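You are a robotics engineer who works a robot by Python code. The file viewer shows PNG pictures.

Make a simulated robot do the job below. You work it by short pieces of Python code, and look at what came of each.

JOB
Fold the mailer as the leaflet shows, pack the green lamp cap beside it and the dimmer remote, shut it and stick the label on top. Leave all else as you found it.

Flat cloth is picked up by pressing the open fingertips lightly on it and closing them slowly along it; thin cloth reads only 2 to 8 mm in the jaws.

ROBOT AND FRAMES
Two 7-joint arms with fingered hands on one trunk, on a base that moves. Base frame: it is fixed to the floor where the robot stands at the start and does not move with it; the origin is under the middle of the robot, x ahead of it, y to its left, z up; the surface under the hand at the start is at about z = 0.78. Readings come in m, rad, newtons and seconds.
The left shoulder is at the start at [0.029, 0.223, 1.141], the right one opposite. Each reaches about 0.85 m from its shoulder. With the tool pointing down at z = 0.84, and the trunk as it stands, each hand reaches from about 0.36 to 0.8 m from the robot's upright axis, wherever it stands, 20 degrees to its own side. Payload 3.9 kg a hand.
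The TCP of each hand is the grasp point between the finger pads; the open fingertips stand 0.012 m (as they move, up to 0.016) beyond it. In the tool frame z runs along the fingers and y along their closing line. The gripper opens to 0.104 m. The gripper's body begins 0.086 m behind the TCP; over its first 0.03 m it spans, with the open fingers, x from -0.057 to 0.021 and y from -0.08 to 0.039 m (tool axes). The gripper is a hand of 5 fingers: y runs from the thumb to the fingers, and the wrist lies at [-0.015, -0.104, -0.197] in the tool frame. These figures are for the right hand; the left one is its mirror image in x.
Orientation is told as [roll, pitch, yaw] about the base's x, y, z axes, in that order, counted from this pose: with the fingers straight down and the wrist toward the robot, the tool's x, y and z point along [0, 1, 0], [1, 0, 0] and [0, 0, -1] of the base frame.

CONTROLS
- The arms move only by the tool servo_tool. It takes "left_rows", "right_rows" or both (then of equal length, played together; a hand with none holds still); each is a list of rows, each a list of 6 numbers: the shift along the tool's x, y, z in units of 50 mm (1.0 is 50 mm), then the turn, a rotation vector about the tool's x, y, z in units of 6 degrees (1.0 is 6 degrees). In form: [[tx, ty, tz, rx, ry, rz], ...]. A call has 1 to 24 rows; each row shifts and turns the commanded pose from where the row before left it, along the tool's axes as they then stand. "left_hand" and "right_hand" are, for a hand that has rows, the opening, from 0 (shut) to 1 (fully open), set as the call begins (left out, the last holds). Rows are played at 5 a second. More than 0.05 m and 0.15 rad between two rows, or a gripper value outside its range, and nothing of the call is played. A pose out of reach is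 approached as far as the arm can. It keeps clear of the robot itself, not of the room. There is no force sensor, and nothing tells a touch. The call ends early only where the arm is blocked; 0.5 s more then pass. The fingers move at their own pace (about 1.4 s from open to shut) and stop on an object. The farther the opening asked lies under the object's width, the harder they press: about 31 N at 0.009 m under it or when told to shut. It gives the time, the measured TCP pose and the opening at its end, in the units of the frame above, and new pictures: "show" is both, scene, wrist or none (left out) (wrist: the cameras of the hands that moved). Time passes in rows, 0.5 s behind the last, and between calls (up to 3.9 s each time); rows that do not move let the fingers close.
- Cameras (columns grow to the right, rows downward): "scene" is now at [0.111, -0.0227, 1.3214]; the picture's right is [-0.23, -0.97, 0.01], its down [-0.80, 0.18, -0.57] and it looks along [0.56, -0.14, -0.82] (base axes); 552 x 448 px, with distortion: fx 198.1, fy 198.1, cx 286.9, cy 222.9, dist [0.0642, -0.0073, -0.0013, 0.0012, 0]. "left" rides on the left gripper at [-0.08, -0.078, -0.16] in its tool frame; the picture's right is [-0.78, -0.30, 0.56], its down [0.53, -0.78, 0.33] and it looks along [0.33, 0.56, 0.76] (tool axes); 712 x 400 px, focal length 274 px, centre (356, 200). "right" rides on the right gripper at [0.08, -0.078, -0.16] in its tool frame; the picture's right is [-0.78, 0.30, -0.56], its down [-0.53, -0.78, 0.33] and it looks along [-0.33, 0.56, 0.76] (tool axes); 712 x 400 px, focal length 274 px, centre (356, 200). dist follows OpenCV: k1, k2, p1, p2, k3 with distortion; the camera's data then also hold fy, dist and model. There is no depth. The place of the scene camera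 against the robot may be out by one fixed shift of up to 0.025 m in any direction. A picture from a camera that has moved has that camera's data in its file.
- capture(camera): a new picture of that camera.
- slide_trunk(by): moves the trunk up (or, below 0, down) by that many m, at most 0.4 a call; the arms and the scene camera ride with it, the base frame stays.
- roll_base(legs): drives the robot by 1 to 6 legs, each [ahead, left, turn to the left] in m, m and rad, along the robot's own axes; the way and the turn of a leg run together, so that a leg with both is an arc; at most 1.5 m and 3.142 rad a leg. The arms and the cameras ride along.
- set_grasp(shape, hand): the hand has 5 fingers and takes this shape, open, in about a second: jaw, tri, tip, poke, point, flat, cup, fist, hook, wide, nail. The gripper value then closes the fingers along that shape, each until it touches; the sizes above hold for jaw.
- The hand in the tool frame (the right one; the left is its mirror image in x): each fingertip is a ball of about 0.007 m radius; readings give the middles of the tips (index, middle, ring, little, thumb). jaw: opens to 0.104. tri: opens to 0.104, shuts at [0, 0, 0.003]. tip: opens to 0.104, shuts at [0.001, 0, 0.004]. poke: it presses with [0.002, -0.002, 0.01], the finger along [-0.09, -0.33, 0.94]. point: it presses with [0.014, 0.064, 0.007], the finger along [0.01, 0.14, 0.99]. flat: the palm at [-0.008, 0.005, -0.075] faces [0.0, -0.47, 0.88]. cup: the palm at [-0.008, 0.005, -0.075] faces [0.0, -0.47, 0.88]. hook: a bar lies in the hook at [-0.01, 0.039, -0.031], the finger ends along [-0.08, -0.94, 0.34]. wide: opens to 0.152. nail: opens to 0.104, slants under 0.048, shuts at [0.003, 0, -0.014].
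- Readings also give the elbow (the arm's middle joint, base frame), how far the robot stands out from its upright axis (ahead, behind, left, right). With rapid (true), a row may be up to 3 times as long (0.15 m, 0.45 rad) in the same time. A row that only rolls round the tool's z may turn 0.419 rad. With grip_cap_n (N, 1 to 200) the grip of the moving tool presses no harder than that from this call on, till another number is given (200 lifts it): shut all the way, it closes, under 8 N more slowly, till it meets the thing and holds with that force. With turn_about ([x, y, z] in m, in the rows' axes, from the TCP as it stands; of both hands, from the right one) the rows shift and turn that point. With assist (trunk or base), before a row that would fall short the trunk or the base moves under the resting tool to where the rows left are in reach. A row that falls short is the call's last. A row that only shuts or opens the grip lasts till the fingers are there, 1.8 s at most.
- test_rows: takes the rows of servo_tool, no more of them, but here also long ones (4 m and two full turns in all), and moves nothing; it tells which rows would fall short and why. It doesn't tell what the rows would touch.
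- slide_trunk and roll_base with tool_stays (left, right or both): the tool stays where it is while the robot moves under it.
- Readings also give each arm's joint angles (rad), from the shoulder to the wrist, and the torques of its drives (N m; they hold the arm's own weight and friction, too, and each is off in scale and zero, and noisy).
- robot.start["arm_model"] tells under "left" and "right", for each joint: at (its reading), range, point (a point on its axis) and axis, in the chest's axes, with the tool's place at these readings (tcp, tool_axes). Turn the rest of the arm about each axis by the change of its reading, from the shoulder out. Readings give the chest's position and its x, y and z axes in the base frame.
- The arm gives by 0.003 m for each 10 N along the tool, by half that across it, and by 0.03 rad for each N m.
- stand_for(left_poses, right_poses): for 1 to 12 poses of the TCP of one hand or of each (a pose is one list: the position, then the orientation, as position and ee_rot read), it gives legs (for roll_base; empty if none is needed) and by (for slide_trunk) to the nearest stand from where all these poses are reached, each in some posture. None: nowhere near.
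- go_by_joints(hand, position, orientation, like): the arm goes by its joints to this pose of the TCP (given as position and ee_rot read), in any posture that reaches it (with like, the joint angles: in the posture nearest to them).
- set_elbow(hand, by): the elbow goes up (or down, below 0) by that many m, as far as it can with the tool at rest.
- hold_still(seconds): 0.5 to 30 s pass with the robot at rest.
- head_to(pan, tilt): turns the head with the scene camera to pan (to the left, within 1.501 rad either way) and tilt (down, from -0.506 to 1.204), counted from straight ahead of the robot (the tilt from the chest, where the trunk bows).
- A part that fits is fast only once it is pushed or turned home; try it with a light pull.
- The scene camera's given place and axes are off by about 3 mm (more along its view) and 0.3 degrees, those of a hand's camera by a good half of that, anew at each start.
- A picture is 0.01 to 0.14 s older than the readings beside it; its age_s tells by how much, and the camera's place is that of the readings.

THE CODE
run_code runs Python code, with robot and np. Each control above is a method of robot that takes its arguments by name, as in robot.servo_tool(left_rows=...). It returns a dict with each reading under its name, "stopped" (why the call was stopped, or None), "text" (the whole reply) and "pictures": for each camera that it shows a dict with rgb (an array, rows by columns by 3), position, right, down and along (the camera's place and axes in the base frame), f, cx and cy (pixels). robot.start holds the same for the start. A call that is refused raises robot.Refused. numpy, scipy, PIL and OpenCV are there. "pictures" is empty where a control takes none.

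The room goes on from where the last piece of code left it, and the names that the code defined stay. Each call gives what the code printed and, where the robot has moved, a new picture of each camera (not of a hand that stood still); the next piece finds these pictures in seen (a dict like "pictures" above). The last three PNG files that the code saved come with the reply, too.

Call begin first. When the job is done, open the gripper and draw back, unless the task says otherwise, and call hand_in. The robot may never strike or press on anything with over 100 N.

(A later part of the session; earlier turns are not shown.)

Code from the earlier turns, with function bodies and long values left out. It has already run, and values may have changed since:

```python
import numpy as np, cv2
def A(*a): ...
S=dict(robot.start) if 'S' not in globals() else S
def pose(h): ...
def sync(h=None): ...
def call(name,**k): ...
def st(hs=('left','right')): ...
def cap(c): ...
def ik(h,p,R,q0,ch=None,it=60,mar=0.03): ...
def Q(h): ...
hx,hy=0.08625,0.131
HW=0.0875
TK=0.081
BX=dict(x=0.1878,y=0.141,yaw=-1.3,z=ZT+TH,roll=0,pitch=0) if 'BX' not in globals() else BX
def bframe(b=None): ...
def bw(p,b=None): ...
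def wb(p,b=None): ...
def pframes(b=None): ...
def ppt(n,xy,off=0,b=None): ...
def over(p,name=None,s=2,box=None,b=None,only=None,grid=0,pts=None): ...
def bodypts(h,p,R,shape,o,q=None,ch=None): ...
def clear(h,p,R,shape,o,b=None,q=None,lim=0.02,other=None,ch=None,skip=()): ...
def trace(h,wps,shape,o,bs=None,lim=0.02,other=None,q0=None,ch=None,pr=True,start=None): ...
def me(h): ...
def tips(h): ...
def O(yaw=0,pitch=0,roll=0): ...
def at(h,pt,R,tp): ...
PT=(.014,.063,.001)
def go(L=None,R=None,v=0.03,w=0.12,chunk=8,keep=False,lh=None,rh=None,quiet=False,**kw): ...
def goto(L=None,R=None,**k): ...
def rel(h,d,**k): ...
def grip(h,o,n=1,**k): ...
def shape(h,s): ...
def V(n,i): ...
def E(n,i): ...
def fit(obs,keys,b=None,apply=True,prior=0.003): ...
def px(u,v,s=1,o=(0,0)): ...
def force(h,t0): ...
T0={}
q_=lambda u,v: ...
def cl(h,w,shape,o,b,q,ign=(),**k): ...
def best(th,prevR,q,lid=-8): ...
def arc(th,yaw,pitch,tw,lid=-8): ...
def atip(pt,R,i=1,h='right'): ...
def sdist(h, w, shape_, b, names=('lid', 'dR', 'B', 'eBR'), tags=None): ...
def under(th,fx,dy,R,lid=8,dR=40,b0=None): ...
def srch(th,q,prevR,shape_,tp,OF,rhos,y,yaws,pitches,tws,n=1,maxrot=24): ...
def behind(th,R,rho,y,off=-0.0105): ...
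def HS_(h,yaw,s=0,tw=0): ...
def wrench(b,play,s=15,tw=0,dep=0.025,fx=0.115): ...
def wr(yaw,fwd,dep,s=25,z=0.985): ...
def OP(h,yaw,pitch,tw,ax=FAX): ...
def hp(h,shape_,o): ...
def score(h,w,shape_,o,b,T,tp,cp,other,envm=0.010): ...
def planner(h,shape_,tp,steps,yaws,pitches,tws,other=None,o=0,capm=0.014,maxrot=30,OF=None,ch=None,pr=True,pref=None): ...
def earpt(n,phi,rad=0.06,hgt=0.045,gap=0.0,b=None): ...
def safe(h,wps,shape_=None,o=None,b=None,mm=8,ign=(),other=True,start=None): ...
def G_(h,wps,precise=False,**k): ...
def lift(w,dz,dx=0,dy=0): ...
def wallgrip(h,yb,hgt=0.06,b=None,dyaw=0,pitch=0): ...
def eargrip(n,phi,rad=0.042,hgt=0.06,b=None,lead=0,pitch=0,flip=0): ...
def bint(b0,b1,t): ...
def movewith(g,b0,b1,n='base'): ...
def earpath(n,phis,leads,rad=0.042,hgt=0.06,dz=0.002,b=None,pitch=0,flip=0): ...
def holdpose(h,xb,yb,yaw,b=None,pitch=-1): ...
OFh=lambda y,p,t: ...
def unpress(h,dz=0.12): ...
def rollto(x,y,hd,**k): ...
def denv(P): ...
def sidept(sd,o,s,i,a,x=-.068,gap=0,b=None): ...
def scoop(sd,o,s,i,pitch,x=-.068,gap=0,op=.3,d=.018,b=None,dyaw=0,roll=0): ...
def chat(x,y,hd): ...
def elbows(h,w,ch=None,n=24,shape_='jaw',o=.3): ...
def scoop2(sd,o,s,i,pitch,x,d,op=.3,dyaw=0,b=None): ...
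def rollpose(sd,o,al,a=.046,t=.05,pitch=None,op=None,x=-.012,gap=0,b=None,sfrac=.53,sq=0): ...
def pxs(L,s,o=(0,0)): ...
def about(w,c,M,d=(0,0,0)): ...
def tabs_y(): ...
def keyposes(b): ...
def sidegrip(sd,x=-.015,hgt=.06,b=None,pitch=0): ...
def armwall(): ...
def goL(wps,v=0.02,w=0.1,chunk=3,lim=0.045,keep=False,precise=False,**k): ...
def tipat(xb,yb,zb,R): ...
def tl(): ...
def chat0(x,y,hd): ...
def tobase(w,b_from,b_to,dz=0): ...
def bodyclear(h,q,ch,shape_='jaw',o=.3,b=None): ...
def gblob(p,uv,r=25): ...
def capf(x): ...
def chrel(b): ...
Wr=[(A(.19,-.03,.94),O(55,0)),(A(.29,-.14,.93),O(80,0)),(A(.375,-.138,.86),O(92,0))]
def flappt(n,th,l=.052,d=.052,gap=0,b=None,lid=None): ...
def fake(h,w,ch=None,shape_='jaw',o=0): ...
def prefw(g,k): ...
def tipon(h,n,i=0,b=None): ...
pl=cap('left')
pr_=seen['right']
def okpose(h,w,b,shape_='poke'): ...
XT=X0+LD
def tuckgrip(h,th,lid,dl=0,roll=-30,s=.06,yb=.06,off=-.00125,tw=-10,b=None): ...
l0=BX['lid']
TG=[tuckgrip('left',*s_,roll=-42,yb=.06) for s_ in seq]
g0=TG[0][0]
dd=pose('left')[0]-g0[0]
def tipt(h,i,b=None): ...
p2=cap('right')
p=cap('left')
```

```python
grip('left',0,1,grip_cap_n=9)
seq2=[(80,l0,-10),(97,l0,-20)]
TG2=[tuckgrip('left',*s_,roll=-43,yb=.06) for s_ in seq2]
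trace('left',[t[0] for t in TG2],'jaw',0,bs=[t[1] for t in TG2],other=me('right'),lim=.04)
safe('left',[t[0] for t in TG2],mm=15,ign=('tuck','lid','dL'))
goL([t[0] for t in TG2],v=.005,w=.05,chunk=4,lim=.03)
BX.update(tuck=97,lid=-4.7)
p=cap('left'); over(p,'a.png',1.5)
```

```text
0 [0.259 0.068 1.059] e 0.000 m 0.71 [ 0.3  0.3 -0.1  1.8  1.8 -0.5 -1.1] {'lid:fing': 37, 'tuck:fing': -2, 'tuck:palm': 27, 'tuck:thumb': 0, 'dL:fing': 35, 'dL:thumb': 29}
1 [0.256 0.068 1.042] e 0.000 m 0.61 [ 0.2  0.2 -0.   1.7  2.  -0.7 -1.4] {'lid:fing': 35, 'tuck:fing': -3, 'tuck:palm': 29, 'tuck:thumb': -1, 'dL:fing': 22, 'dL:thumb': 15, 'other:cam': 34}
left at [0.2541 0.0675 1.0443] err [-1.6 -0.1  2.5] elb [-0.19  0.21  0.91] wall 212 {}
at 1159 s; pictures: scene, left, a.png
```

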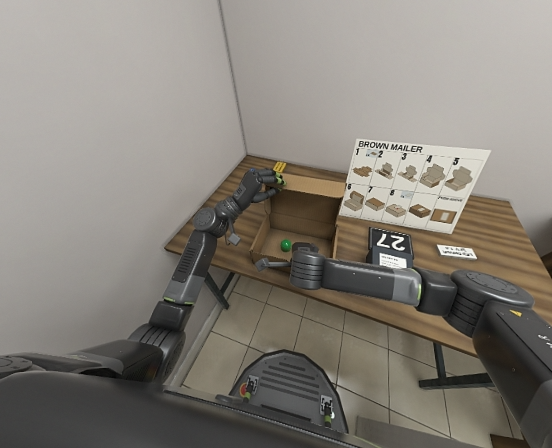

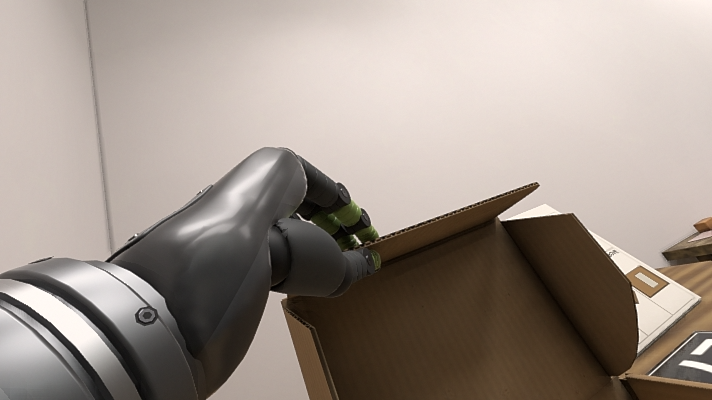

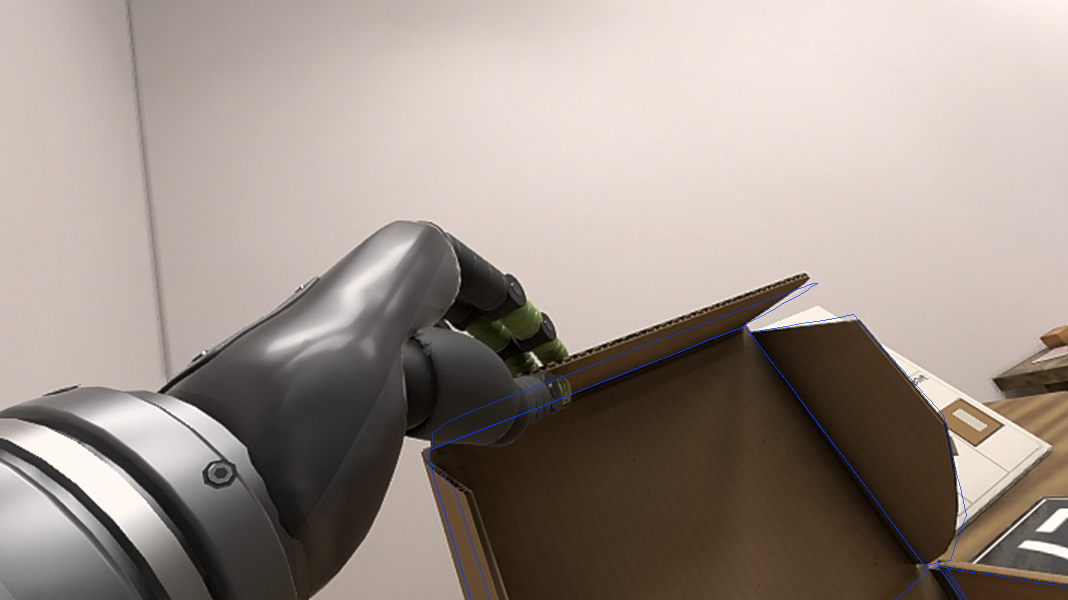

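```python
w,b=tuckgrip('left',105,l0,-25,roll=-44,yb=.06)
print(clear('left',*w,'jaw',0,b,ik('left',*w,Q('left'))[0],.04,me('right')))
goL([w],v=.004,w=.05,chunk=4,lim=.03)
p=cap('left')
back=[tuckgrip('left',*s_,roll=-43,yb=.06)[0] for s_ in [(90,l0,-15),(72,l0,-5)]]
goL(back,v=.006,w=.06,chunk=6,lim=.03)
grip('left',.4,3)
BX.update(tuck=100); over(p,'a.png',1.5)
BX.update(tuck=68)
p2=cap('left'); over(p2,'b.png',1.5)
```

```text
{'lid:fing': 34, 'tuck:fing': -4, 'tuck:palm': 30, 'tuck:thumb': -1, 'dL:fing': 17, 'dL:palm': 33, 'dL:thumb': 11, 'other:cam': 38}
left at [0.2561 0.0679 1.0348] err [0.1 0.3 1.5] elb [-0.19  0.21  0.91] wall 212 {}
left at [0.2617 0.0674 1.0581] err [ 0.7 -0.3 -4.6] [-0.6  0.9 -0.6] w 0.0 elb [-0.18  0.28  0.94] 
left at [0.2643 0.0686 1.0616] err [ 1.8  0.8 -5.7] [-0.3  1.1 -0.4] w 0.0 elb [-0.18  0.3   0.96] 
left at [0.2643 0.0686 1.0616] err [ 1.8  0.8 -5.7] elb [-0.18  0.3   0.96] wall 117 {}
at 1165 s; pictures: scene, left, a.png, b.png
```

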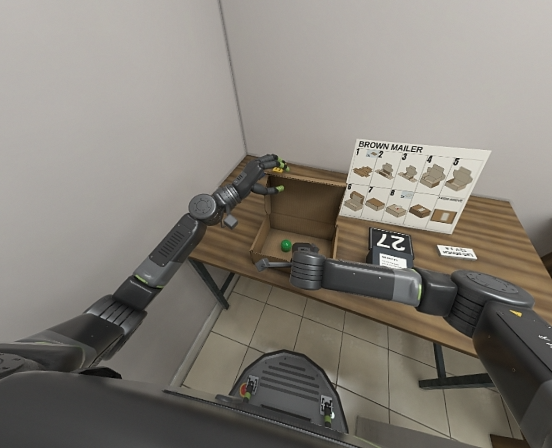

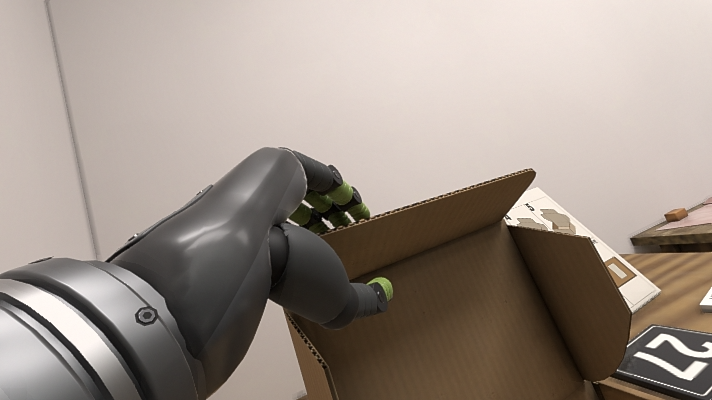

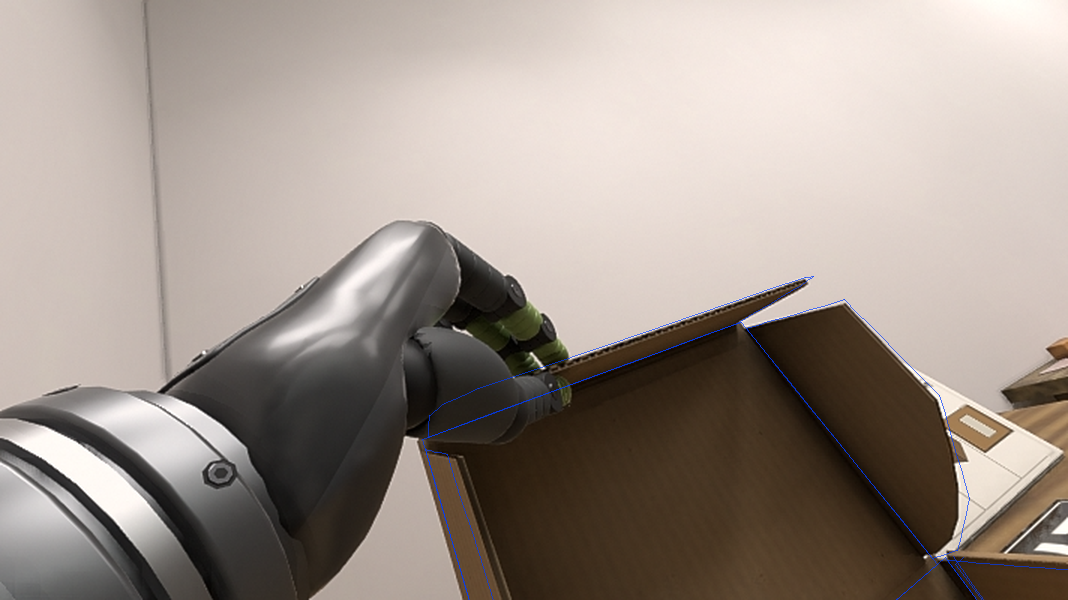

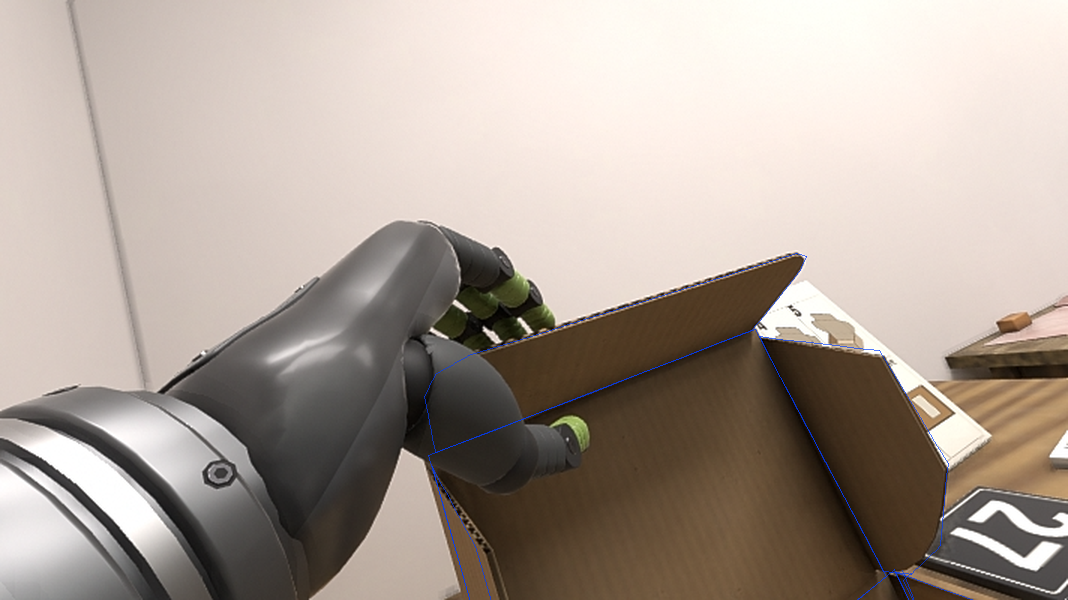

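```python
p0,R_=pose('left')
Wl=[(p0-R_[:,2]*.05+A(0,0,.005),R_),(A(.17,.2,1.03),O(5,25,-50))]
safe('left',Wl,mm=5); goL(Wl,v=.018,lim=.03)
rel('right',(0,0,.001),v=.003); grip('right',.35,2)
p0,R_=pose('right'); Wr=[(p0+A(0,0,.075),R_),(A(.08,-.06,1.0),O(20,10))]
safe('right',Wr,mm=5); go(R=Wr,v=.02)
shape('left','poke'); shape('right','poke')
pl=cap('left'); over(pl,'a.png',1.5)
pr_=cap('right'); over(pr_,'b.png',1.5)
print(S['left_fingertips'][0],S['right_fingertips'][0])
```

```text
Traceback (most recent call last):
  File "code271", line 3, in <module>
    safe('left',Wl,mm=5); goL(Wl,v=.018,lim=.03)
    ~~~~^^^^^^^^^^^^^^^^
RuntimeError: unsafe {'wallL:upper': (-25, 1), 'wallL:fore': (-30, 1)} set()
at 1165 s; pictures: none, as the robot has not moved
```

```python
p0,R_=pose('left')
for g in [(5,25,-50),(12,30,-60),(15,40,-65),(20,22,-70)]:
    Wl=[(p0-R_[:,2]*.05+A(0,0,.005),R_),(A(.19,.19,1.04),O(*g))]; print(g)
    trace('left',Wl,'jaw',.4,other=me('right'),lim=.08)
```

```text
(5, 25, -50)
0 [0.234 0.102 1.085] e 0.000 m 0.61 [ 0.3  0.6 -0.3  1.9  2.  -0.3 -0.9] {'lid:fing': 51, 'lid:thumb': 65, 'tuck:fing': 12, 'tuck:palm': 33, 'tuck:wrist': 79, 'tuck:thumb': 24, 'dL:fing': 55, 'dL:palm': 74, 'dL:wrist': 72, 'dL:thumb': 32, 'other:cam': 69}
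1 [0.19 0.19 1.04] e 0.000 m 0.54 [ 0.4  1.3 -0.6  1.9  2.  -0.2 -0. ] {'lid:fing': 72, 'tuck:fing': 11, 'tuck:palm': 73, 'tuck:thumb': 37, 'dL:fing': 54, 'dL:thumb': 33, 'wallL:upper': -25, 'wallL:fore': -30}
(12, 30, -60)
0 [0.234 0.102 1.085] e 0.000 m 0.61 [ 0.3  0.6 -0.3  1.9  2.  -0.3 -0.9] {'lid:fing': 51, 'lid:thumb': 65, 'tuck:fing': 12, 'tuck:palm': 33, 'tuck:wrist': 79, 'tuck:thumb': 24, 'dL:fing': 55, 'dL:palm': 74, 'dL:wrist': 72, 'dL:thumb': 32, 'other:cam': 69}
1 [0.19 0.19 1.04] e 0.000 m 0.57 [ 0.1  1.1 -0.2  1.9  2.2 -0.2 -0.3] {'lid:fing': 72, 'tuck:fing': 11, 'tuck:palm': 74, 'tuck:thumb': 37, 'dL:fing': 55, 'dL:thumb': 32, 'wallL:upper': 4, 'wallL:fore': -1}
(15, 40, -65)
0 [0.234 0.102 1.085] e 0.000 m 0.61 [ 0.3  0.6 -0.3  1.9  2.  -0.3 -0.9] {'lid:fing': 51, 'lid:thumb': 65, 'tuck:fing': 12, 'tuck:palm': 33, 'tuck:wrist': 79, 'tuck:thumb': 24, 'dL:fing': 55, 'dL:palm': 74, 'dL:wrist': 72, 'dL:thumb': 32, 'other:cam': 69}
1 [0.19 0.19 1.04] e 0.000 m 0.61 [ 0.   0.8 -0.   1.9  2.2 -0.4 -0.6] {'lid:fing': 73, 'tuck:fing': 12, 'tuck:palm': 74, 'tuck:thumb': 36, 'dL:fing': 58, 'dL:thumb': 31, 'wallL:fore': 55, 'wallL:upper': 60}
(20, 22, -70)
0 [0.234 0.102 1.085] e 0.000 m 0.61 [ 0.3  0.6 -0.3  1.9  2.  -0.3 -0.9] {'lid:fing': 51, 'lid:thumb': 65, 'tuck:fing': 12, 'tuck:palm': 33, 'tuck:wrist': 79, 'tuck:thumb': 24, 'dL:fing': 55, 'dL:palm': 74, 'dL:wrist': 72, 'dL:thumb': 32, 'other:cam': 69}
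1 [0.19 0.19 1.04] e 0.000 m 0.56 [ 0.1  1.1 -0.3  1.9  2.3 -0.1 -0.2] {'lid:fing': 72, 'tuck:fing': 11, 'tuck:palm': 74, 'tuck:thumb': 37, 'dL:fing': 54, 'dL:thumb': 33, 'wallL:upper': 4, 'wallL:fore': -1}
at 1165 s; pictures: none, as the robot has not moved
```

```python
Wl=[(p0-R_[:,2]*.05+A(0,0,.005),R_),(A(.24,.125,1.11),O(-2,25,-44)),(A(.22,.19,1.07),O(5,14,-50))]
trace('left',Wl,'jaw',.4,other=me('right'),lim=.08)
safe('left',Wl,mm=5); goL(Wl,v=.018,lim=.04)
rel('right',(0,0,.001),v=.003); grip('right',.35,2)
p0,R_=pose('right'); Wr=[(p0+A(0,0,.075),R_),(A(.09,-.07,1.0),O(20,10))]
safe('right',Wr,mm=5); go(R=Wr,v=.02)
shape('left','poke'); shape('right','poke')
pl=cap('left'); over(pl,'a.png',1.5)
pr_=cap('right'); over(pr_,'b.png',1.5)
print(S['left_fingertips'][0],S['right_fingertips'][0]); st()
```

```text
0 [0.234 0.102 1.085] e 0.000 m 0.61 [ 0.3  0.6 -0.3  1.9  2.  -0.3 -0.9] {'lid:fing': 51, 'lid:thumb': 65, 'tuck:fing': 12, 'tuck:palm': 33, 'tuck:wrist': 79, 'tuck:thumb': 24, 'dL:fing': 55, 'dL:palm': 74, 'dL:wrist': 72, 'dL:thumb': 32, 'other:cam': 69}
1 [0.24  0.125 1.11 ] e 0.000 m 0.26 [ 1.9  1.1 -2.1  1.9  2.6 -0.  -0.3] {'lid:fing': 72, 'tuck:fing': 23, 'tuck:palm': 71, 'tuck:thumb': 22, 'dL:fing': 71, 'dL:thumb': 44, 'wallL:upper': -18, 'wallL:fore': -23}
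2 [0.22 0.19 1.07] e 0.000 m 0.20 [ 1.9  1.3 -2.1  1.8  2.7 -0.2 -0.2] {'lid:fing': 71, 'tuck:fing': 29, 'tuck:thumb': 41, 'dL:fing': 67, 'dL:thumb': 67, 'wallL:upper': -27, 'wallL:fore': -32}
Traceback (most recent call last):
  File "code273", line 3, in <module>
    safe('left',Wl,mm=5); goL(Wl,v=.018,lim=.04)
    ~~~~^^^^^^^^^^^^^^^^
RuntimeError: unsafe {'wallL:upper': (-28, 2), 'wallL:fore': (-33, 2)} set()
at 1165 s; pictures: none, as the robot has not moved
```

```python
rel('right',(0,0,.001),v=.003); grip('right',.35,2)
p0,R_=pose('right'); Wr=[(p0+A(0,0,.06),R_),(A(.11,-.13,.97),O(25,8))]
safe('right',Wr,mm=5); go(R=Wr,v=.02)
call('set_elbow',hand='left',by=-.04); sync('left'); st('left')
p0,R_=pose('left')
for g1,g2 in [((-2,25,-44),(5,14,-50)),((5,35,-55),(10,20,-62))]:
    Wl=[(p0-R_[:,2]*.045+A(0,0,.005),R_),(A(.235,.135,1.095),O(*g1)),(A(.23,.19,1.06),O(*g2))]
    trace('left',Wl,'jaw',.4,other=me('right'),lim=.06)
```

```text
right at [ 0.1226 -0.0242  0.8335] err [ 0.   0.  -0.9] [-0.   0.1  0. ] w 0.0 elb [ 0.04 -0.37  1.04] 
right at [ 0.1117 -0.1296  0.9712] err [1.7 0.4 1.2] [ 0.3 -0.   0.1] w 0.0362 elb [ 0.02 -0.5   1.12] 
left p [0.2655 0.0669 1.0601] rpy [-29.4 -63.7 -14. ] w 0.0421 jaw q [ 0.29  0.24 -0.04  1.78  1.59 -0.65 -0.86] elb [-0.175  0.216  0.916]
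t 1170.9 base [-0.2679, -0.092, 0.1] chest [-0.2911, -0.0941, 1.219]
0 [0.237 0.097 1.082] e 0.000 m 0.62 [ 0.2  0.3  0.   1.9  1.6 -0.7 -0.8] {'lid:fing': 50, 'tuck:fing': 11, 'tuck:palm': 30, 'tuck:thumb': 24, 'dL:fing': 54, 'dL:thumb': 32}
1 [0.235 0.135 1.095] e 0.000 m 0.56 [ 0.5  0.6 -0.1  1.9  1.2 -1.1  0.3] {'tuck:fing': 18, 'tuck:thumb': 24, 'dL:thumb': 40}
2 [0.23 0.19 1.06] e 0.000 m 0.63 [ 0.4  0.6  0.   1.8  1.3 -1.1  0.4] {'tuck:fing': 24, 'tuck:thumb': 45, 'dL:fing': 59, 'dL:thumb': 58}
0 [0.237 0.097 1.082] e 0.000 m 0.62 [ 0.2  0.3  0.   1.9  1.6 -0.7 -0.8] {'lid:fing': 50, 'tuck:fing': 11, 'tuck:palm': 30, 'tuck:thumb': 24, 'dL:fing': 54, 'dL:thumb': 32}
1 [0.235 0.135 1.095] e 0.000 m 0.59 [ 0.3  0.5  0.   1.9  1.4 -0.8  0.1] {'tuck:fing': 19, 'tuck:thumb': 24, 'dL:thumb': 40}
2 [0.23 0.19 1.06] e 0.000 m 0.63 [ 0.3  0.6  0.1  1.8  1.5 -0.9  0.3] {'tuck:fing': 29, 'tuck:thumb': 41, 'dL:thumb': 53}
at 1171 s; pictures: scene, right
```

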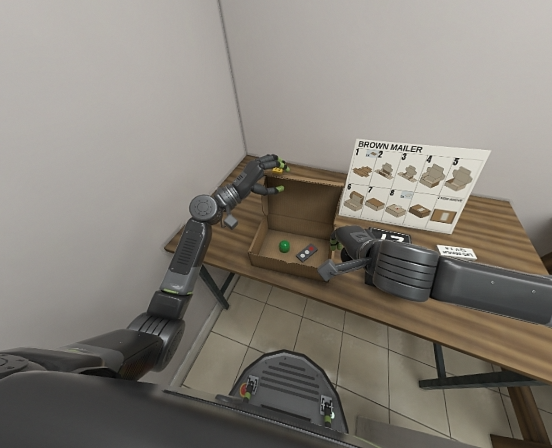

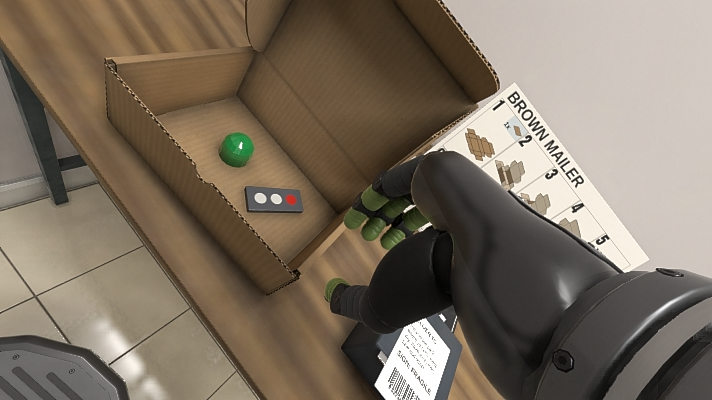

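```python
Wl=[(p0-R_[:,2]*.045+A(0,0,.005),R_),(A(.235,.135,1.095),O(-2,25,-44)),(A(.22,.2,1.05),O(5,14,-52))]
safe('left',Wl,mm=8); goL(Wl,v=.018,lim=.04)
shape('left','poke'); shape('right','poke')
pl=cap('left'); over(pl,'a.png',1.5)
pr_=cap('right'); over(pr_,'b.png',1.5)
print(S['left_fingertips'][0],S['right_fingertips'][0]); st()
```

```text
left at [0.2187 0.2014 1.0491] err [-1.3  1.4 -0.9] elb [-0.18  0.33  0.98] wall 81 {}
[-0.0028, 0.0003, 0.0032] [0.0026, 0.0061, 0.0042]
left p [0.2203 0.2006 1.0501] rpy [-52.  -14.2   4.9] w 0.0 poke q [ 0.36  0.63  0.09  1.8   1.38 -1.11  0.33] elb [-0.184  0.335  0.981]
right p [ 0.1125 -0.1293  0.9693] rpy [ 0.2 -8.1 25. ] w 0.0002 poke q [ 1.16  0.76 -1.42  2.4   0.51 -1.44  1.26] elb [ 0.018 -0.502  1.119]
t 1179.3 base [-0.2679, -0.092, 0.1] chest [-0.2922, -0.0924, 1.2198]
at 1179 s; pictures: scene, right, left, a.png, b.png
```

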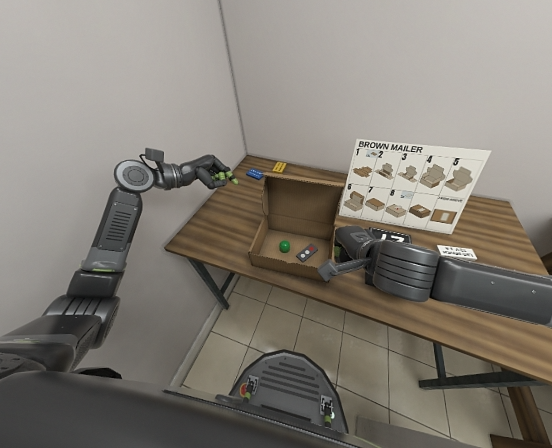

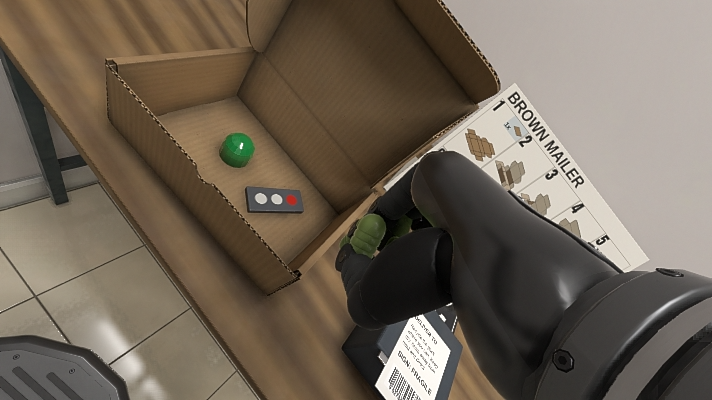

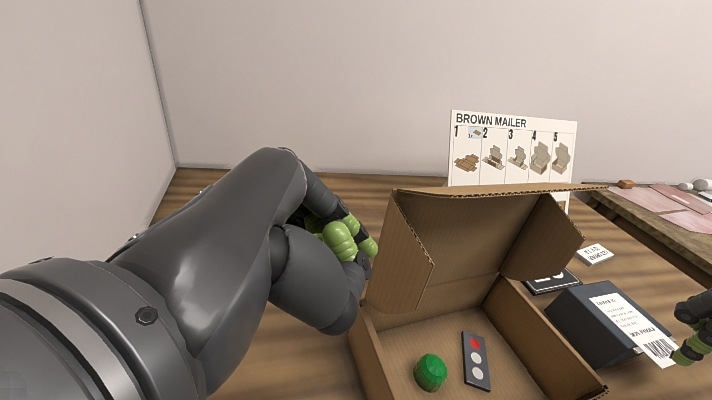

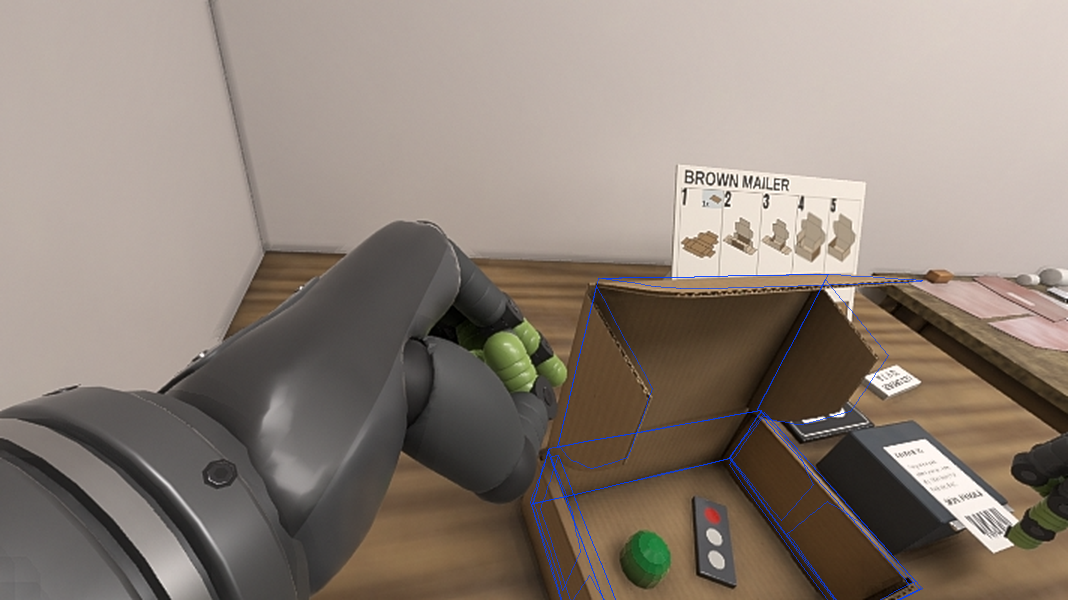

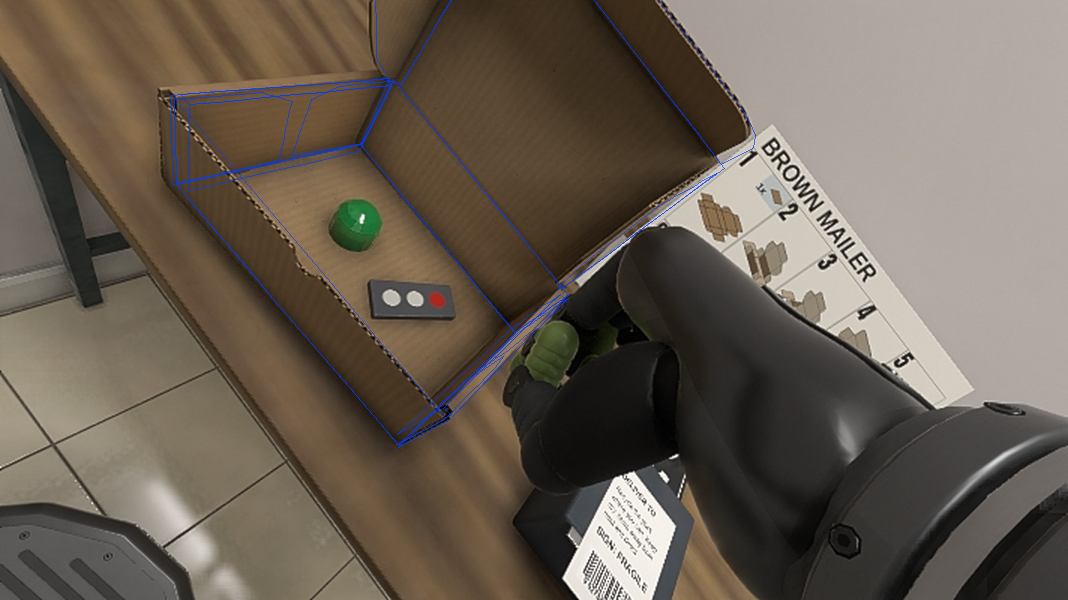

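```python
obs=[(pl,V('dL',4),px(649,397,1.5)),(pl,V('lid',2),px(592,284,1.5)),(pl,V('dR',4),px(877,357,1.5)),(pl,V('lid',0),px(755,412,1.5)),(pl,E('tuck',3),px(750,291,1.5)),(pl,V('F',1),px(908,583,1.5)),
 (pr_,('F',(-hx-HW,.129)),px(163,95,1.5)),(pr_,V('F',3),px(167,184,1.5)),(pr_,V('F',1),px(446,411,1.5)),(pr_,V('F',0),px(402,443,1.5)),(pr_,V('lid',1),px(720,163,1.5)),(pr_,E('tuck',3),px(700,50,1.5)),(pr_,E('dR',4),px(660,203,1.5))]
fit(obs,['x','y','yaw','lid','dL','dR','tuck'])
ex,ey=bframe()[1][:,0],bframe()[1][:,1]
PKL=tuple(np.array(S['left_fingertips'][0])*[-1,1,1]); PKR=tuple(S['right_fingertips'][0])
res=[]
for yb in (.105,.112):
  bpt=ppt('B',(hx+.06,yb),-.0095-.001)
  for yaw in range(-30,21,10):
    for pit in (0,10,20,30):
      for roll in (-45,-55,-65,-75):
        w=at('left',bpt,O(yaw,pit,roll),PKL); q,e=ik('left',*w,Q('left'),it=25)
        if e>1e-3 or q[3]<.55: continue
        c=clear('left',*w,'poke',0,None,q,.05); c2={k:v for k,v in c.items() if not k.endswith('fing')}
        m=min([v+(6 if 'thumb' in k else 0)-(20 if k.startswith(('wall','table')) else 0) for k,v in c2.items()]+[c.get('B:fing',0)+12,c.get('lid:fing',30)+5])
        res.append((m,yb,(yaw,pit,roll),round(q[3],2),{k:v for k,v in c.items() if v<12 or k.startswith(('wall','table'))}))
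res.sort(key=lambda x:-x[0])
for r in res[:8]: print(r)
```

```text
fit {'x': 0.2043, 'y': 0.0078, 'yaw': 3.6, 'lid': -4.0, 'dL': 92.8, 'dR': 95.6, 'tuck': 66.8} res px [0.2 0.6 3.7 2.9 0.4 2.4 0.9 0.8 1.3 2.8 2.3 0.4 0.6]
(0, 0.112, (-20, 30, -45), np.float64(0.71), {'B:fing': 5, 'B:curl': 11, 'B:thumb': 0, 'lid:fing': 8, 'lid:thumb': 10, 'eBL:fing': 9, 'eBL:curl': 11, 'eBL:thumb': -4, 'oL:thumb': -6, 'sL:thumb': 3, 'iL:thumb': 4, 'dL:fing': 10, 'dL:thumb': 10, 'table:curl': 44})
(-1, 0.112, (-20, 20, -45), np.float64(0.76), {'B:fing': 5, 'B:thumb': -2, 'lid:thumb': 8, 'eBL:thumb': -5, 'oL:thumb': -7, 'sL:thumb': 3, 'iL:thumb': 4, 'dL:thumb': 7, 'table:curl': 43})
(-1, 0.112, (-10, 20, -55), np.float64(0.77), {'B:fing': 6, 'B:thumb': 0, 'lid:thumb': 11, 'eBL:thumb': -5, 'oL:thumb': -7, 'sL:thumb': 5, 'iL:thumb': 3, 'dL:thumb': 11, 'table:curl': 34})
(-1, 0.112, (-10, 30, -55), np.float64(0.7), {'B:fing': 5, 'B:curl': 11, 'B:thumb': 1, 'lid:fing': 10, 'eBL:fing': 9, 'eBL:curl': 11, 'eBL:thumb': -5, 'oL:fing': 11, 'oL:curl': 11, 'oL:thumb': -7, 'sL:thumb': 6, 'iL:thumb': 3, 'table:curl': 35, 'table:wrist': 41})
(-2, 0.112, (-20, 0, -45), np.float64(0.69), {'B:fing': 5, 'B:thumb': -6, 'lid:thumb': 4, 'eBL:thumb': -7, 'oL:thumb': -8, 'sL:thumb': 1, 'iL:thumb': 3, 'dL:thumb': 4, 'table:curl': 42})
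(-2, 0.112, (-20, 10, -45), np.float64(0.75), {'B:fing': 5, 'B:thumb': -4, 'lid:thumb': 6, 'eBL:thumb': -6, 'oL:thumb': -8, 'sL:thumb': 3, 'iL:thumb': 3, 'dL:thumb': 6, 'table:curl': 43})
(-2, 0.112, (-10, 0, -55), np.float64(0.77), {'B:fing': 5, 'B:thumb': -3, 'lid:thumb': 7, 'eBL:thumb': -6, 'oL:thumb': -8, 'sL:thumb': 3, 'iL:thumb': 3, 'dL:thumb': 8, 'table:curl': 33})
(-2, 0.112, (-10, 10, -55), np.float64(0.8), {'B:fing': 6, 'B:thumb': -2, 'lid:thumb': 9, 'eBL:thumb': -6, 'oL:thumb': -8, 'sL:thumb': 4, 'iL:thumb': 3, 'dL:thumb': 10, 'table:curl': 33})
at 1179 s; pictures: none, as the robot has not moved
```

```python
res=[]
for yb in (.108,.114):
  bpt=ppt('B',(hx+.062,yb),-.0095-.001)
  for yaw in range(-60,21,10):
    for pit in (-30,-15,0,15,30):
      for roll in (-30,-45,-60,-75):
        w=at('left',bpt,O(yaw,pit,roll),PT); q,e=ik('left',*w,Q('left'),it=25)
        if e>1e-3 or q[3]<.55: continue
        c=clear('left',*w,'point',0,None,q,.05); c2={k:v for k,v in c.items() if not k.endswith('fing')}
        m=min([v-(20 if k.startswith(('wall','table')) else 0) for k,v in c2.items()]+[c.get('B:fing',0)+8,c.get('lid:fing',30)+3])
        res.append((m,yb,(yaw,pit,roll),round(q[3],2),{k:v for k,v in c.items() if v<12 or k.startswith(('wall','table'))}))
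res.sort(key=lambda x:-x[0])
for r in res[:8]: print(r)
```

```text
(5, 0.114, (-30, 15, -45), np.float64(0.57), {'B:fing': -2, 'eBL:fing': -1, 'eBL:thumb': 8, 'oL:fing': 0, 'oL:thumb': 6, 'sL:thumb': 11, 'iL:fing': 8, 'table:curl': 25})
(4, 0.114, (-40, 15, -30), np.float64(0.71), {'B:fing': -3, 'B:thumb': 10, 'lid:fing': 8, 'eBL:fing': -2, 'eBL:thumb': 6, 'oL:fing': 0, 'oL:thumb': 4, 'sL:fing': 8, 'sL:thumb': 8, 'iL:fing': 8, 'dL:fing': 10, 'table:curl': 43})
(3, 0.114, (-30, 0, -45), np.float64(0.68), {'B:fing': -1, 'B:thumb': 8, 'lid:fing': 10, 'eBL:fing': 1, 'eBL:thumb': 5, 'oL:fing': 3, 'oL:thumb': 3, 'sL:fing': 11, 'sL:thumb': 5, 'iL:fing': 9, 'dL:fing': 11, 'table:curl': 41})
(3, 0.114, (-20, 0, -60), np.float64(0.67), {'B:fing': -2, 'B:thumb': 11, 'eBL:fing': -1, 'eBL:thumb': 7, 'oL:fing': 1, 'oL:thumb': 5, 'sL:thumb': 8, 'iL:fing': 8, 'table:palm': 36, 'table:curl': 23})
(2, 0.114, (-20, -30, -45), np.float64(0.72), {'B:fing': 1, 'B:thumb': 2, 'lid:fing': 8, 'lid:thumb': 5, 'eBL:fing': 4, 'eBL:thumb': 3, 'oL:fing': 7, 'oL:thumb': 2, 'sL:thumb': 4, 'iL:fing': 11, 'iL:thumb': 10, 'dL:fing': 10, 'dL:thumb': 4})
(2, 0.114, (-20, -30, -60), np.float64(0.57), {'B:fing': 1, 'B:thumb': 4, 'lid:fing': 11, 'lid:thumb': 11, 'eBL:fing': 3, 'eBL:thumb': 3, 'oL:fing': 6, 'oL:thumb': 2, 'sL:thumb': 5, 'iL:fing': 11, 'dL:thumb': 10, 'table:curl': 44})
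(2, 0.114, (-20, -15, -60), np.float64(0.7), {'B:fing': 0, 'B:thumb': 7, 'eBL:fing': 1, 'eBL:thumb': 4, 'oL:fing': 3, 'oL:thumb': 2, 'sL:thumb': 4, 'iL:fing': 9, 'table:palm': 47, 'table:curl': 33})
(2, 0.114, (-20, 15, -45), np.float64(0.95), {'B:fing': -5, 'lid:fing': 11, 'eBL:fing': -4, 'eBL:thumb': 4, 'oL:fing': -3, 'oL:thumb': 2, 'sL:fing': 9, 'sL:thumb': 8, 'iL:fing': 6, 'table:curl': 25})
at 1179 s; pictures: none, as the robot has not moved
```

```python
shape('left','jaw'); grip('left',.4,1); ft=np.array(S['left_fingertips']); print(ft)
Rh=O(-90+BX['yaw'],28)
spine=bw((-.005,.1312,.088+.0025+.007))
hL=(spine-Rh@((ft[0]+ft[1])/2),Rh)
Wl=[(A(.2,.2,.98),O(-40,20,-25)),lift(hL,.03,0,.01),hL]
q=trace('left',Wl,'jaw',.4,lim=.06)
oth=bodypts('left',*hL,'jaw',.4,q)
for l_ in (0,30,60,90): print(l_,clear('left',*hL,'jaw',.4,dict(BX,lid=l_,tuck=90,dL=90),q,.012))
def tuckpt(th,lid,s=.055,yb=.075,gap=0,b=None):
    b=dict(BX if b is None else b,tuck=th,lid=lid); return ppt('tuck',(XT+s,yb),-.0095-gap,b),b,('tuck',)
def tipinfo(b):
    P=wb(ppt('tuck',(XT+TK,0),-.0025,b),b); return (P[[0,2]]-A(-hx-.0018,.0875)).round(4)
seqC=[(BX['tuck'],BX['lid'],.058),(76,0,.057),(82,12,.056),(86,26,.055),(90,40,.054),(97,52,.053),(106,60,.052),(110,65,.051),(109,70,.051)]
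stepsC=[tuckpt(a,l_,s) for a,l_,s in seqC]
for s_ in stepsC: print(s_[1]['tuck'],s_[1]['lid'],tipinfo(s_[1]))
PC=planner('right','poke',PKR,stepsC,range(0,61,15),range(0,61,15),(0,20),other=oth,OF=O)
```

```text
[[-0.0064  0.028   0.0057]
 [ 0.0113  0.0285  0.0047]
 [ 0.0265  0.0273  0.0001]
 [ 0.0421  0.0313 -0.0115]
 [-0.0004 -0.0293  0.003 ]]
0 [0.2  0.2  0.98] e 0.000 m 0.58 [ 0.6  0.6 -0.1  1.5  1.6 -1.4 -0.6] {'dL:fing': 42, 'wallL:wrist': 47}
1 [0.187 0.176 0.902] e 0.000 m 0.31 [ 0.6  0.5 -0.2  1.1  1.7 -1.7 -1.5] {'dL:fing': 20, 'wallL:wrist': 47, 'sL:fing': 33, 'lid:fing': 59, 'eFL:fing': 41, 'eBL:fing': 42, 'oL:fing': 34, 'iL:fing': 37, 'dL:palm': 47, 'eFL:thumb': 59, 'oL:thumb': 53, 'sL:thumb': 54}
2 [0.187 0.166 0.872] e 0.000 m 0.33 [ 0.6  0.5 -0.2  1.1  1.7 -1.7 -1.5] {'lid:fing': 54, 'eFL:fing': 12, 'eFL:thumb': 43, 'eBL:fing': 13, 'eBL:thumb': 46, 'oL:fing': 3, 'oL:thumb': 41, 'sL:fing': 2, 'sL:thumb': 45, 'iL:fing': 6, 'iL:thumb': 52, 'dL:fing': 10, 'dL:palm': 37, 'B:fing': 57}
0 {'eFL:fing': 12, 'oL:fing': 3, 'sL:fing': 2, 'iL:fing': 6, 'dL:fing': 7}
30 {'eFL:fing': 12, 'oL:fing': 3, 'sL:fing': 2, 'iL:fing': 6, 'dL:fing': 3}
60 {'lid:fing': 8, 'eFL:fing': 12, 'oL:fing': 3, 'sL:fing': 2, 'iL:fing': 6, 'dL:fing': 1}
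90 {'lid:fing': 3, 'eFL:fing': 12, 'oL:fing': 3, 'sL:fing': 2, 'iL:fing': 6, 'dL:fing': 2}
66.8 -4.0 [0.1324 0.2117]
76 0 [0.1125 0.196 ]
82 12 [0.0726 0.1694]
86 26 [0.0362 0.1331]
90 40 [0.0113 0.0898]
97 52 [0.0039 0.0466]
106 60 [0.0108 0.0166]
110 65 [0.0155 0.0007]
109 70 [ 0.0146 -0.0135]
0 (30, 0, 0) [0.263 0.082 1.081] (11, 'tuck:thumb', 0.42)
1 (30, 0, 0) [0.245 0.08  1.07 ] (17, 'tuck:thumb', 0.44)
2 (30, 15, 0) [0.204 0.078 1.05 ] (18, 'tuck:thumb', 0.55)
3 (30, 30, 0) [0.165 0.075 1.019] (18, 'tuck:thumb', 0.52)
4 (30, 45, 0) [0.135 0.073 0.981] (17, 'tuck:curl', 0.49)
5 (0, 60, 20) [0.12  0.074 0.94 ] (16, 'tuck:curl', 0.39)
6 (0, 60, 20) [0.119 0.074 0.913] (14, 'tuck:curl', 0.42)
7 (15, 60, 0) [0.119 0.074 0.899] (13, 'tuck:curl', 0.36)
8 (15, 60, 0) [0.116 0.074 0.884] (11, 'tuck:curl', 0.37)
at 1182 s; pictures: scene, left
```

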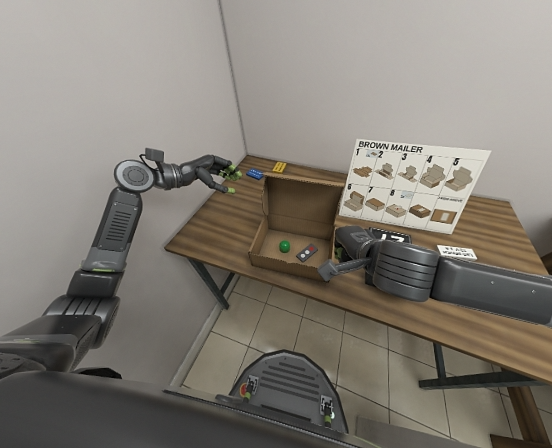

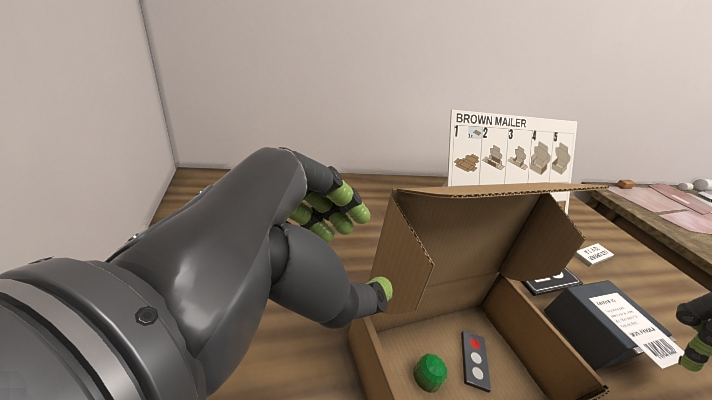

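```python
GC=[(30,3,0),(30,5,0),(30,15,0),(30,26,0),(28,38,0),(25,48,0),(22,53,0),(20,55,0),(20,55,0)]
PC=[at('right',s_[0],O(*g),PKR) for s_,g in zip(stepsC,GC)]
Wr=[(A(.13,-.05,1.08),O(28,5)),lift(PC[0],.04,-.03),lift(PC[0],.008)]
q=trace('right',Wr,'poke',0,other=oth,lim=.04)
trace('right',PC,'poke',0,bs=[s_[1] for s_ in stepsC],other=oth,q0=q,start=Wr[-1],lim=.05)
Rh=O(-90+BX['yaw'],31); hL=(spine-Rh@((ft[0]+ft[1])/2),Rh)
Wl=[(A(.2,.2,.98),O(-40,20,-25)),lift(hL,.03,0,.008),lift(hL,.006)]
goL(Wl[:2],v=.018,w=.1,lim=.03); goL(Wl[2:],v=.008,precise=True,lim=.03)
print(wb(tips('left')))
p=cap('left'); over(p,'a.png',1.5)
```

```text
0 [ 0.13 -0.05  1.08] e 0.000 m 0.13 [ 1.4  0.5 -1.2  2.2  0.9 -1.6  1.2] {}
1 [0.233 0.081 1.12 ] e 0.000 m 0.40 [ 1.6  0.  -1.3  1.4  1.  -1.4  0.9] {'tuck:fing': 27}
2 [0.263 0.081 1.088] e 0.000 m 0.44 [ 1.5  0.  -1.3  1.3  0.9 -1.4  0.8] {'tuck:fing': 6, 'tuck:curl': 34, 'tuck:thumb': 18}
0 [0.263 0.081 1.08 ] e 0.000 m 0.44 [ 1.5  0.  -1.3  1.3  0.9 -1.3  0.8] {'tuck:fing': -1, 'tuck:curl': 27, 'tuck:thumb': 10}
1 [0.245 0.08  1.07 ] e 0.000 m 0.46 [ 1.5  0.1 -1.3  1.5  0.9 -1.4  0.9] {'tuck:fing': -1, 'tuck:curl': 29, 'tuck:thumb': 15}
2 [0.204 0.078 1.05 ] e 0.000 m 0.51 [ 1.4  0.2 -1.4  1.8  0.6 -1.4  1.2] {'lid:curl': 46, 'tuck:fing': -1, 'tuck:curl': 29, 'tuck:thumb': 18}
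3 [0.165 0.075 1.02 ] e 0.000 m 0.54 [ 1.3  0.2 -1.5  2.   0.2 -1.4  1.4] {'lid:fing': 49, 'lid:curl': 36, 'tuck:fing': -1, 'tuck:curl': 24, 'tuck:thumb': 20}
4 [0.135 0.073 0.982] e 0.000 m 0.48 [ 1.1  0.2 -1.7  2.  -0.2 -1.5  1.5] {'lid:fing': 47, 'lid:curl': 28, 'tuck:fing': -1, 'tuck:curl': 19, 'tuck:thumb': 22, 'dL:fing': 48}
5 [0.12  0.073 0.942] e 0.000 m 0.44 [ 1.   0.1 -1.9  1.9 -0.6 -1.6  1.7] {'lid:fing': 44, 'lid:curl': 21, 'tuck:fing': -1, 'tuck:curl': 16, 'tuck:thumb': 26, 'dL:fing': 44}
6 [0.119 0.073 0.915] e 0.000 m 0.40 [ 0.9  0.1 -1.9  1.8 -0.7 -1.6  1.8] {'F:fing': 39, 'F:thumb': 37, 'lid:fing': 39, 'lid:palm': 45, 'lid:curl': 14, 'tuck:fing': -1, 'tuck:palm': 43, 'tuck:curl': 9, 'tuck:thumb': 30, 'dL:fing': 41}
7 [0.119 0.073 0.899] e 0.000 m 0.37 [ 0.9  0.1 -1.9  1.7 -0.8 -1.6  1.8] {'F:fing': 25, 'F:curl': 36, 'F:thumb': 23, 'lid:fing': 34, 'lid:palm': 40, 'lid:curl': 10, 'tuck:fing': 0, 'tuck:palm': 39, 'tuck:curl': 6, 'tuck:thumb': 31, 'sL:fing': 49, 'iL:fing': 49, 'dL:fing': 40}
8 [0.116 0.073 0.885] e 0.000 m 0.38 [ 0.9  0.1 -2.   1.7 -0.8 -1.6  1.8] {'F:fing': 11, 'F:curl': 22, 'F:thumb': 16, 'lid:fing': 32, 'lid:palm': 37, 'lid:curl': 7, 'tuck:fing': 0, 'tuck:palm': 35, 'tuck:curl': 3, 'tuck:thumb': 32, 'sL:fing': 43, 'iL:fing': 43, 'dL:fing': 40}
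left at [0.1872 0.1722 0.8995] err [ 0.3 -0.9 -0.9] elb [-0.11  0.3   0.99] wall 71 {}
left at [0.1855 0.169  0.8753] err [-1.4  3.9 -1.1] [ 0.2  0.2 -0.1] w 0.041 elb [-0.11  0.3   0.99] 
left at [0.1873 0.1641 0.876 ] err [ 0.4 -1.  -0.4] elb [-0.11  0.3   0.99] wall 79 {}
[[-0.0135  0.1302  0.1027]
 [ 0.0042  0.1303  0.1038]
 [ 0.0194  0.1337  0.1071]
 [ 0.035   0.1363  0.119 ]
 [-0.0076  0.1805  0.0752]]
at 1190 s; pictures: scene, left, a.png
```

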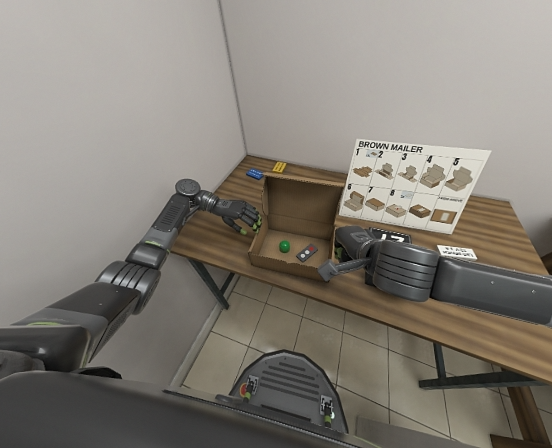

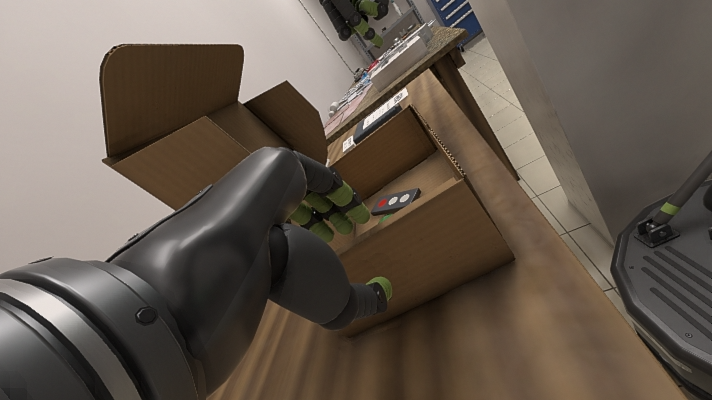

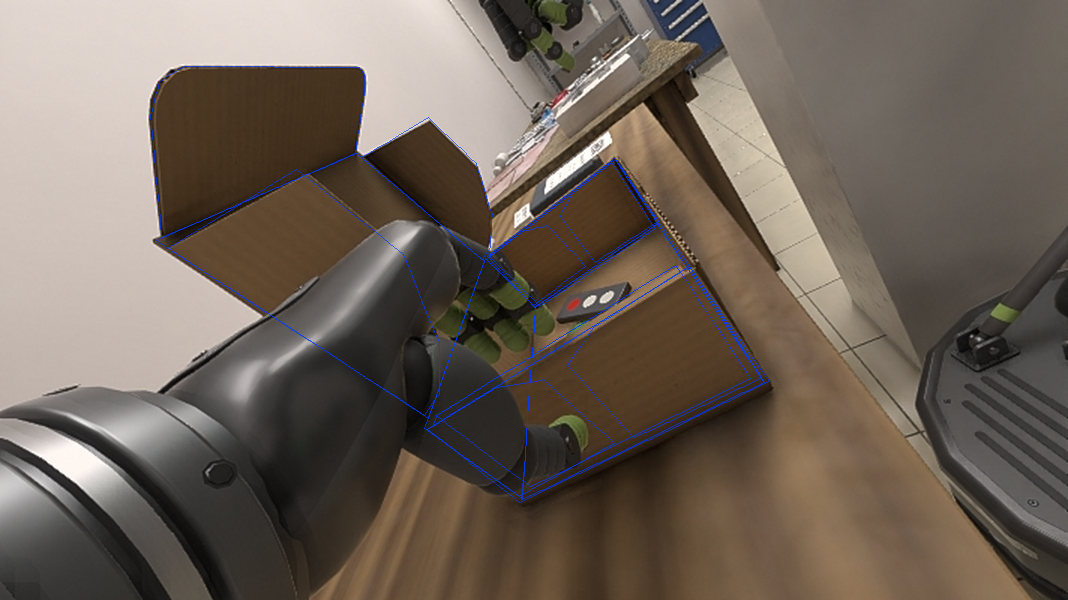

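```python
T0['left']=np.array(S['left_joint torques'])
goL([lift(hL,-.007,0,-.0005)],v=.004,lim=.03)
print(wb(tips('left')),force('left',T0['left']))
safe('right',Wr[:2],mm=12); go(R=Wr[:2],v=.025,chunk=6); goto(R=Wr[2:],v=.015)
p=cap('left'); over(p,'a.png',1.5)
p2=cap('right'); over(p2,'b.png',1.2); print(tipt('right',0))
```

```text
left at [0.1852 0.1644 0.8665] err [-1.7 -0.2  3.1] elb [-0.11  0.3   0.99] wall 80 {}
[[-0.0154  0.132   0.095 ]
 [ 0.002   0.1302  0.095 ]
 [ 0.0172  0.134   0.0976]
 [ 0.0327  0.1365  0.1097]
 [-0.0095  0.1811  0.0659]] [-1.2032  0.1296  3.3716]
right at [0.2325 0.0804 1.1212] err [-0.5 -1.1  0.7] [-0.1  0.2  0.3] w 0.0002 elb [ 0.09 -0.28  1.22] 
right at [0.2615 0.0828 1.09  ] err [-1.5  1.3  1.5] [-0.3 -0.  -0.4] w 0.0002 elb [ 0.09 -0.27  1.21] 
[ 0.0653  0.0717 -0.0154]
at 1198 s; pictures: scene, right, left, a.png, b.png
```

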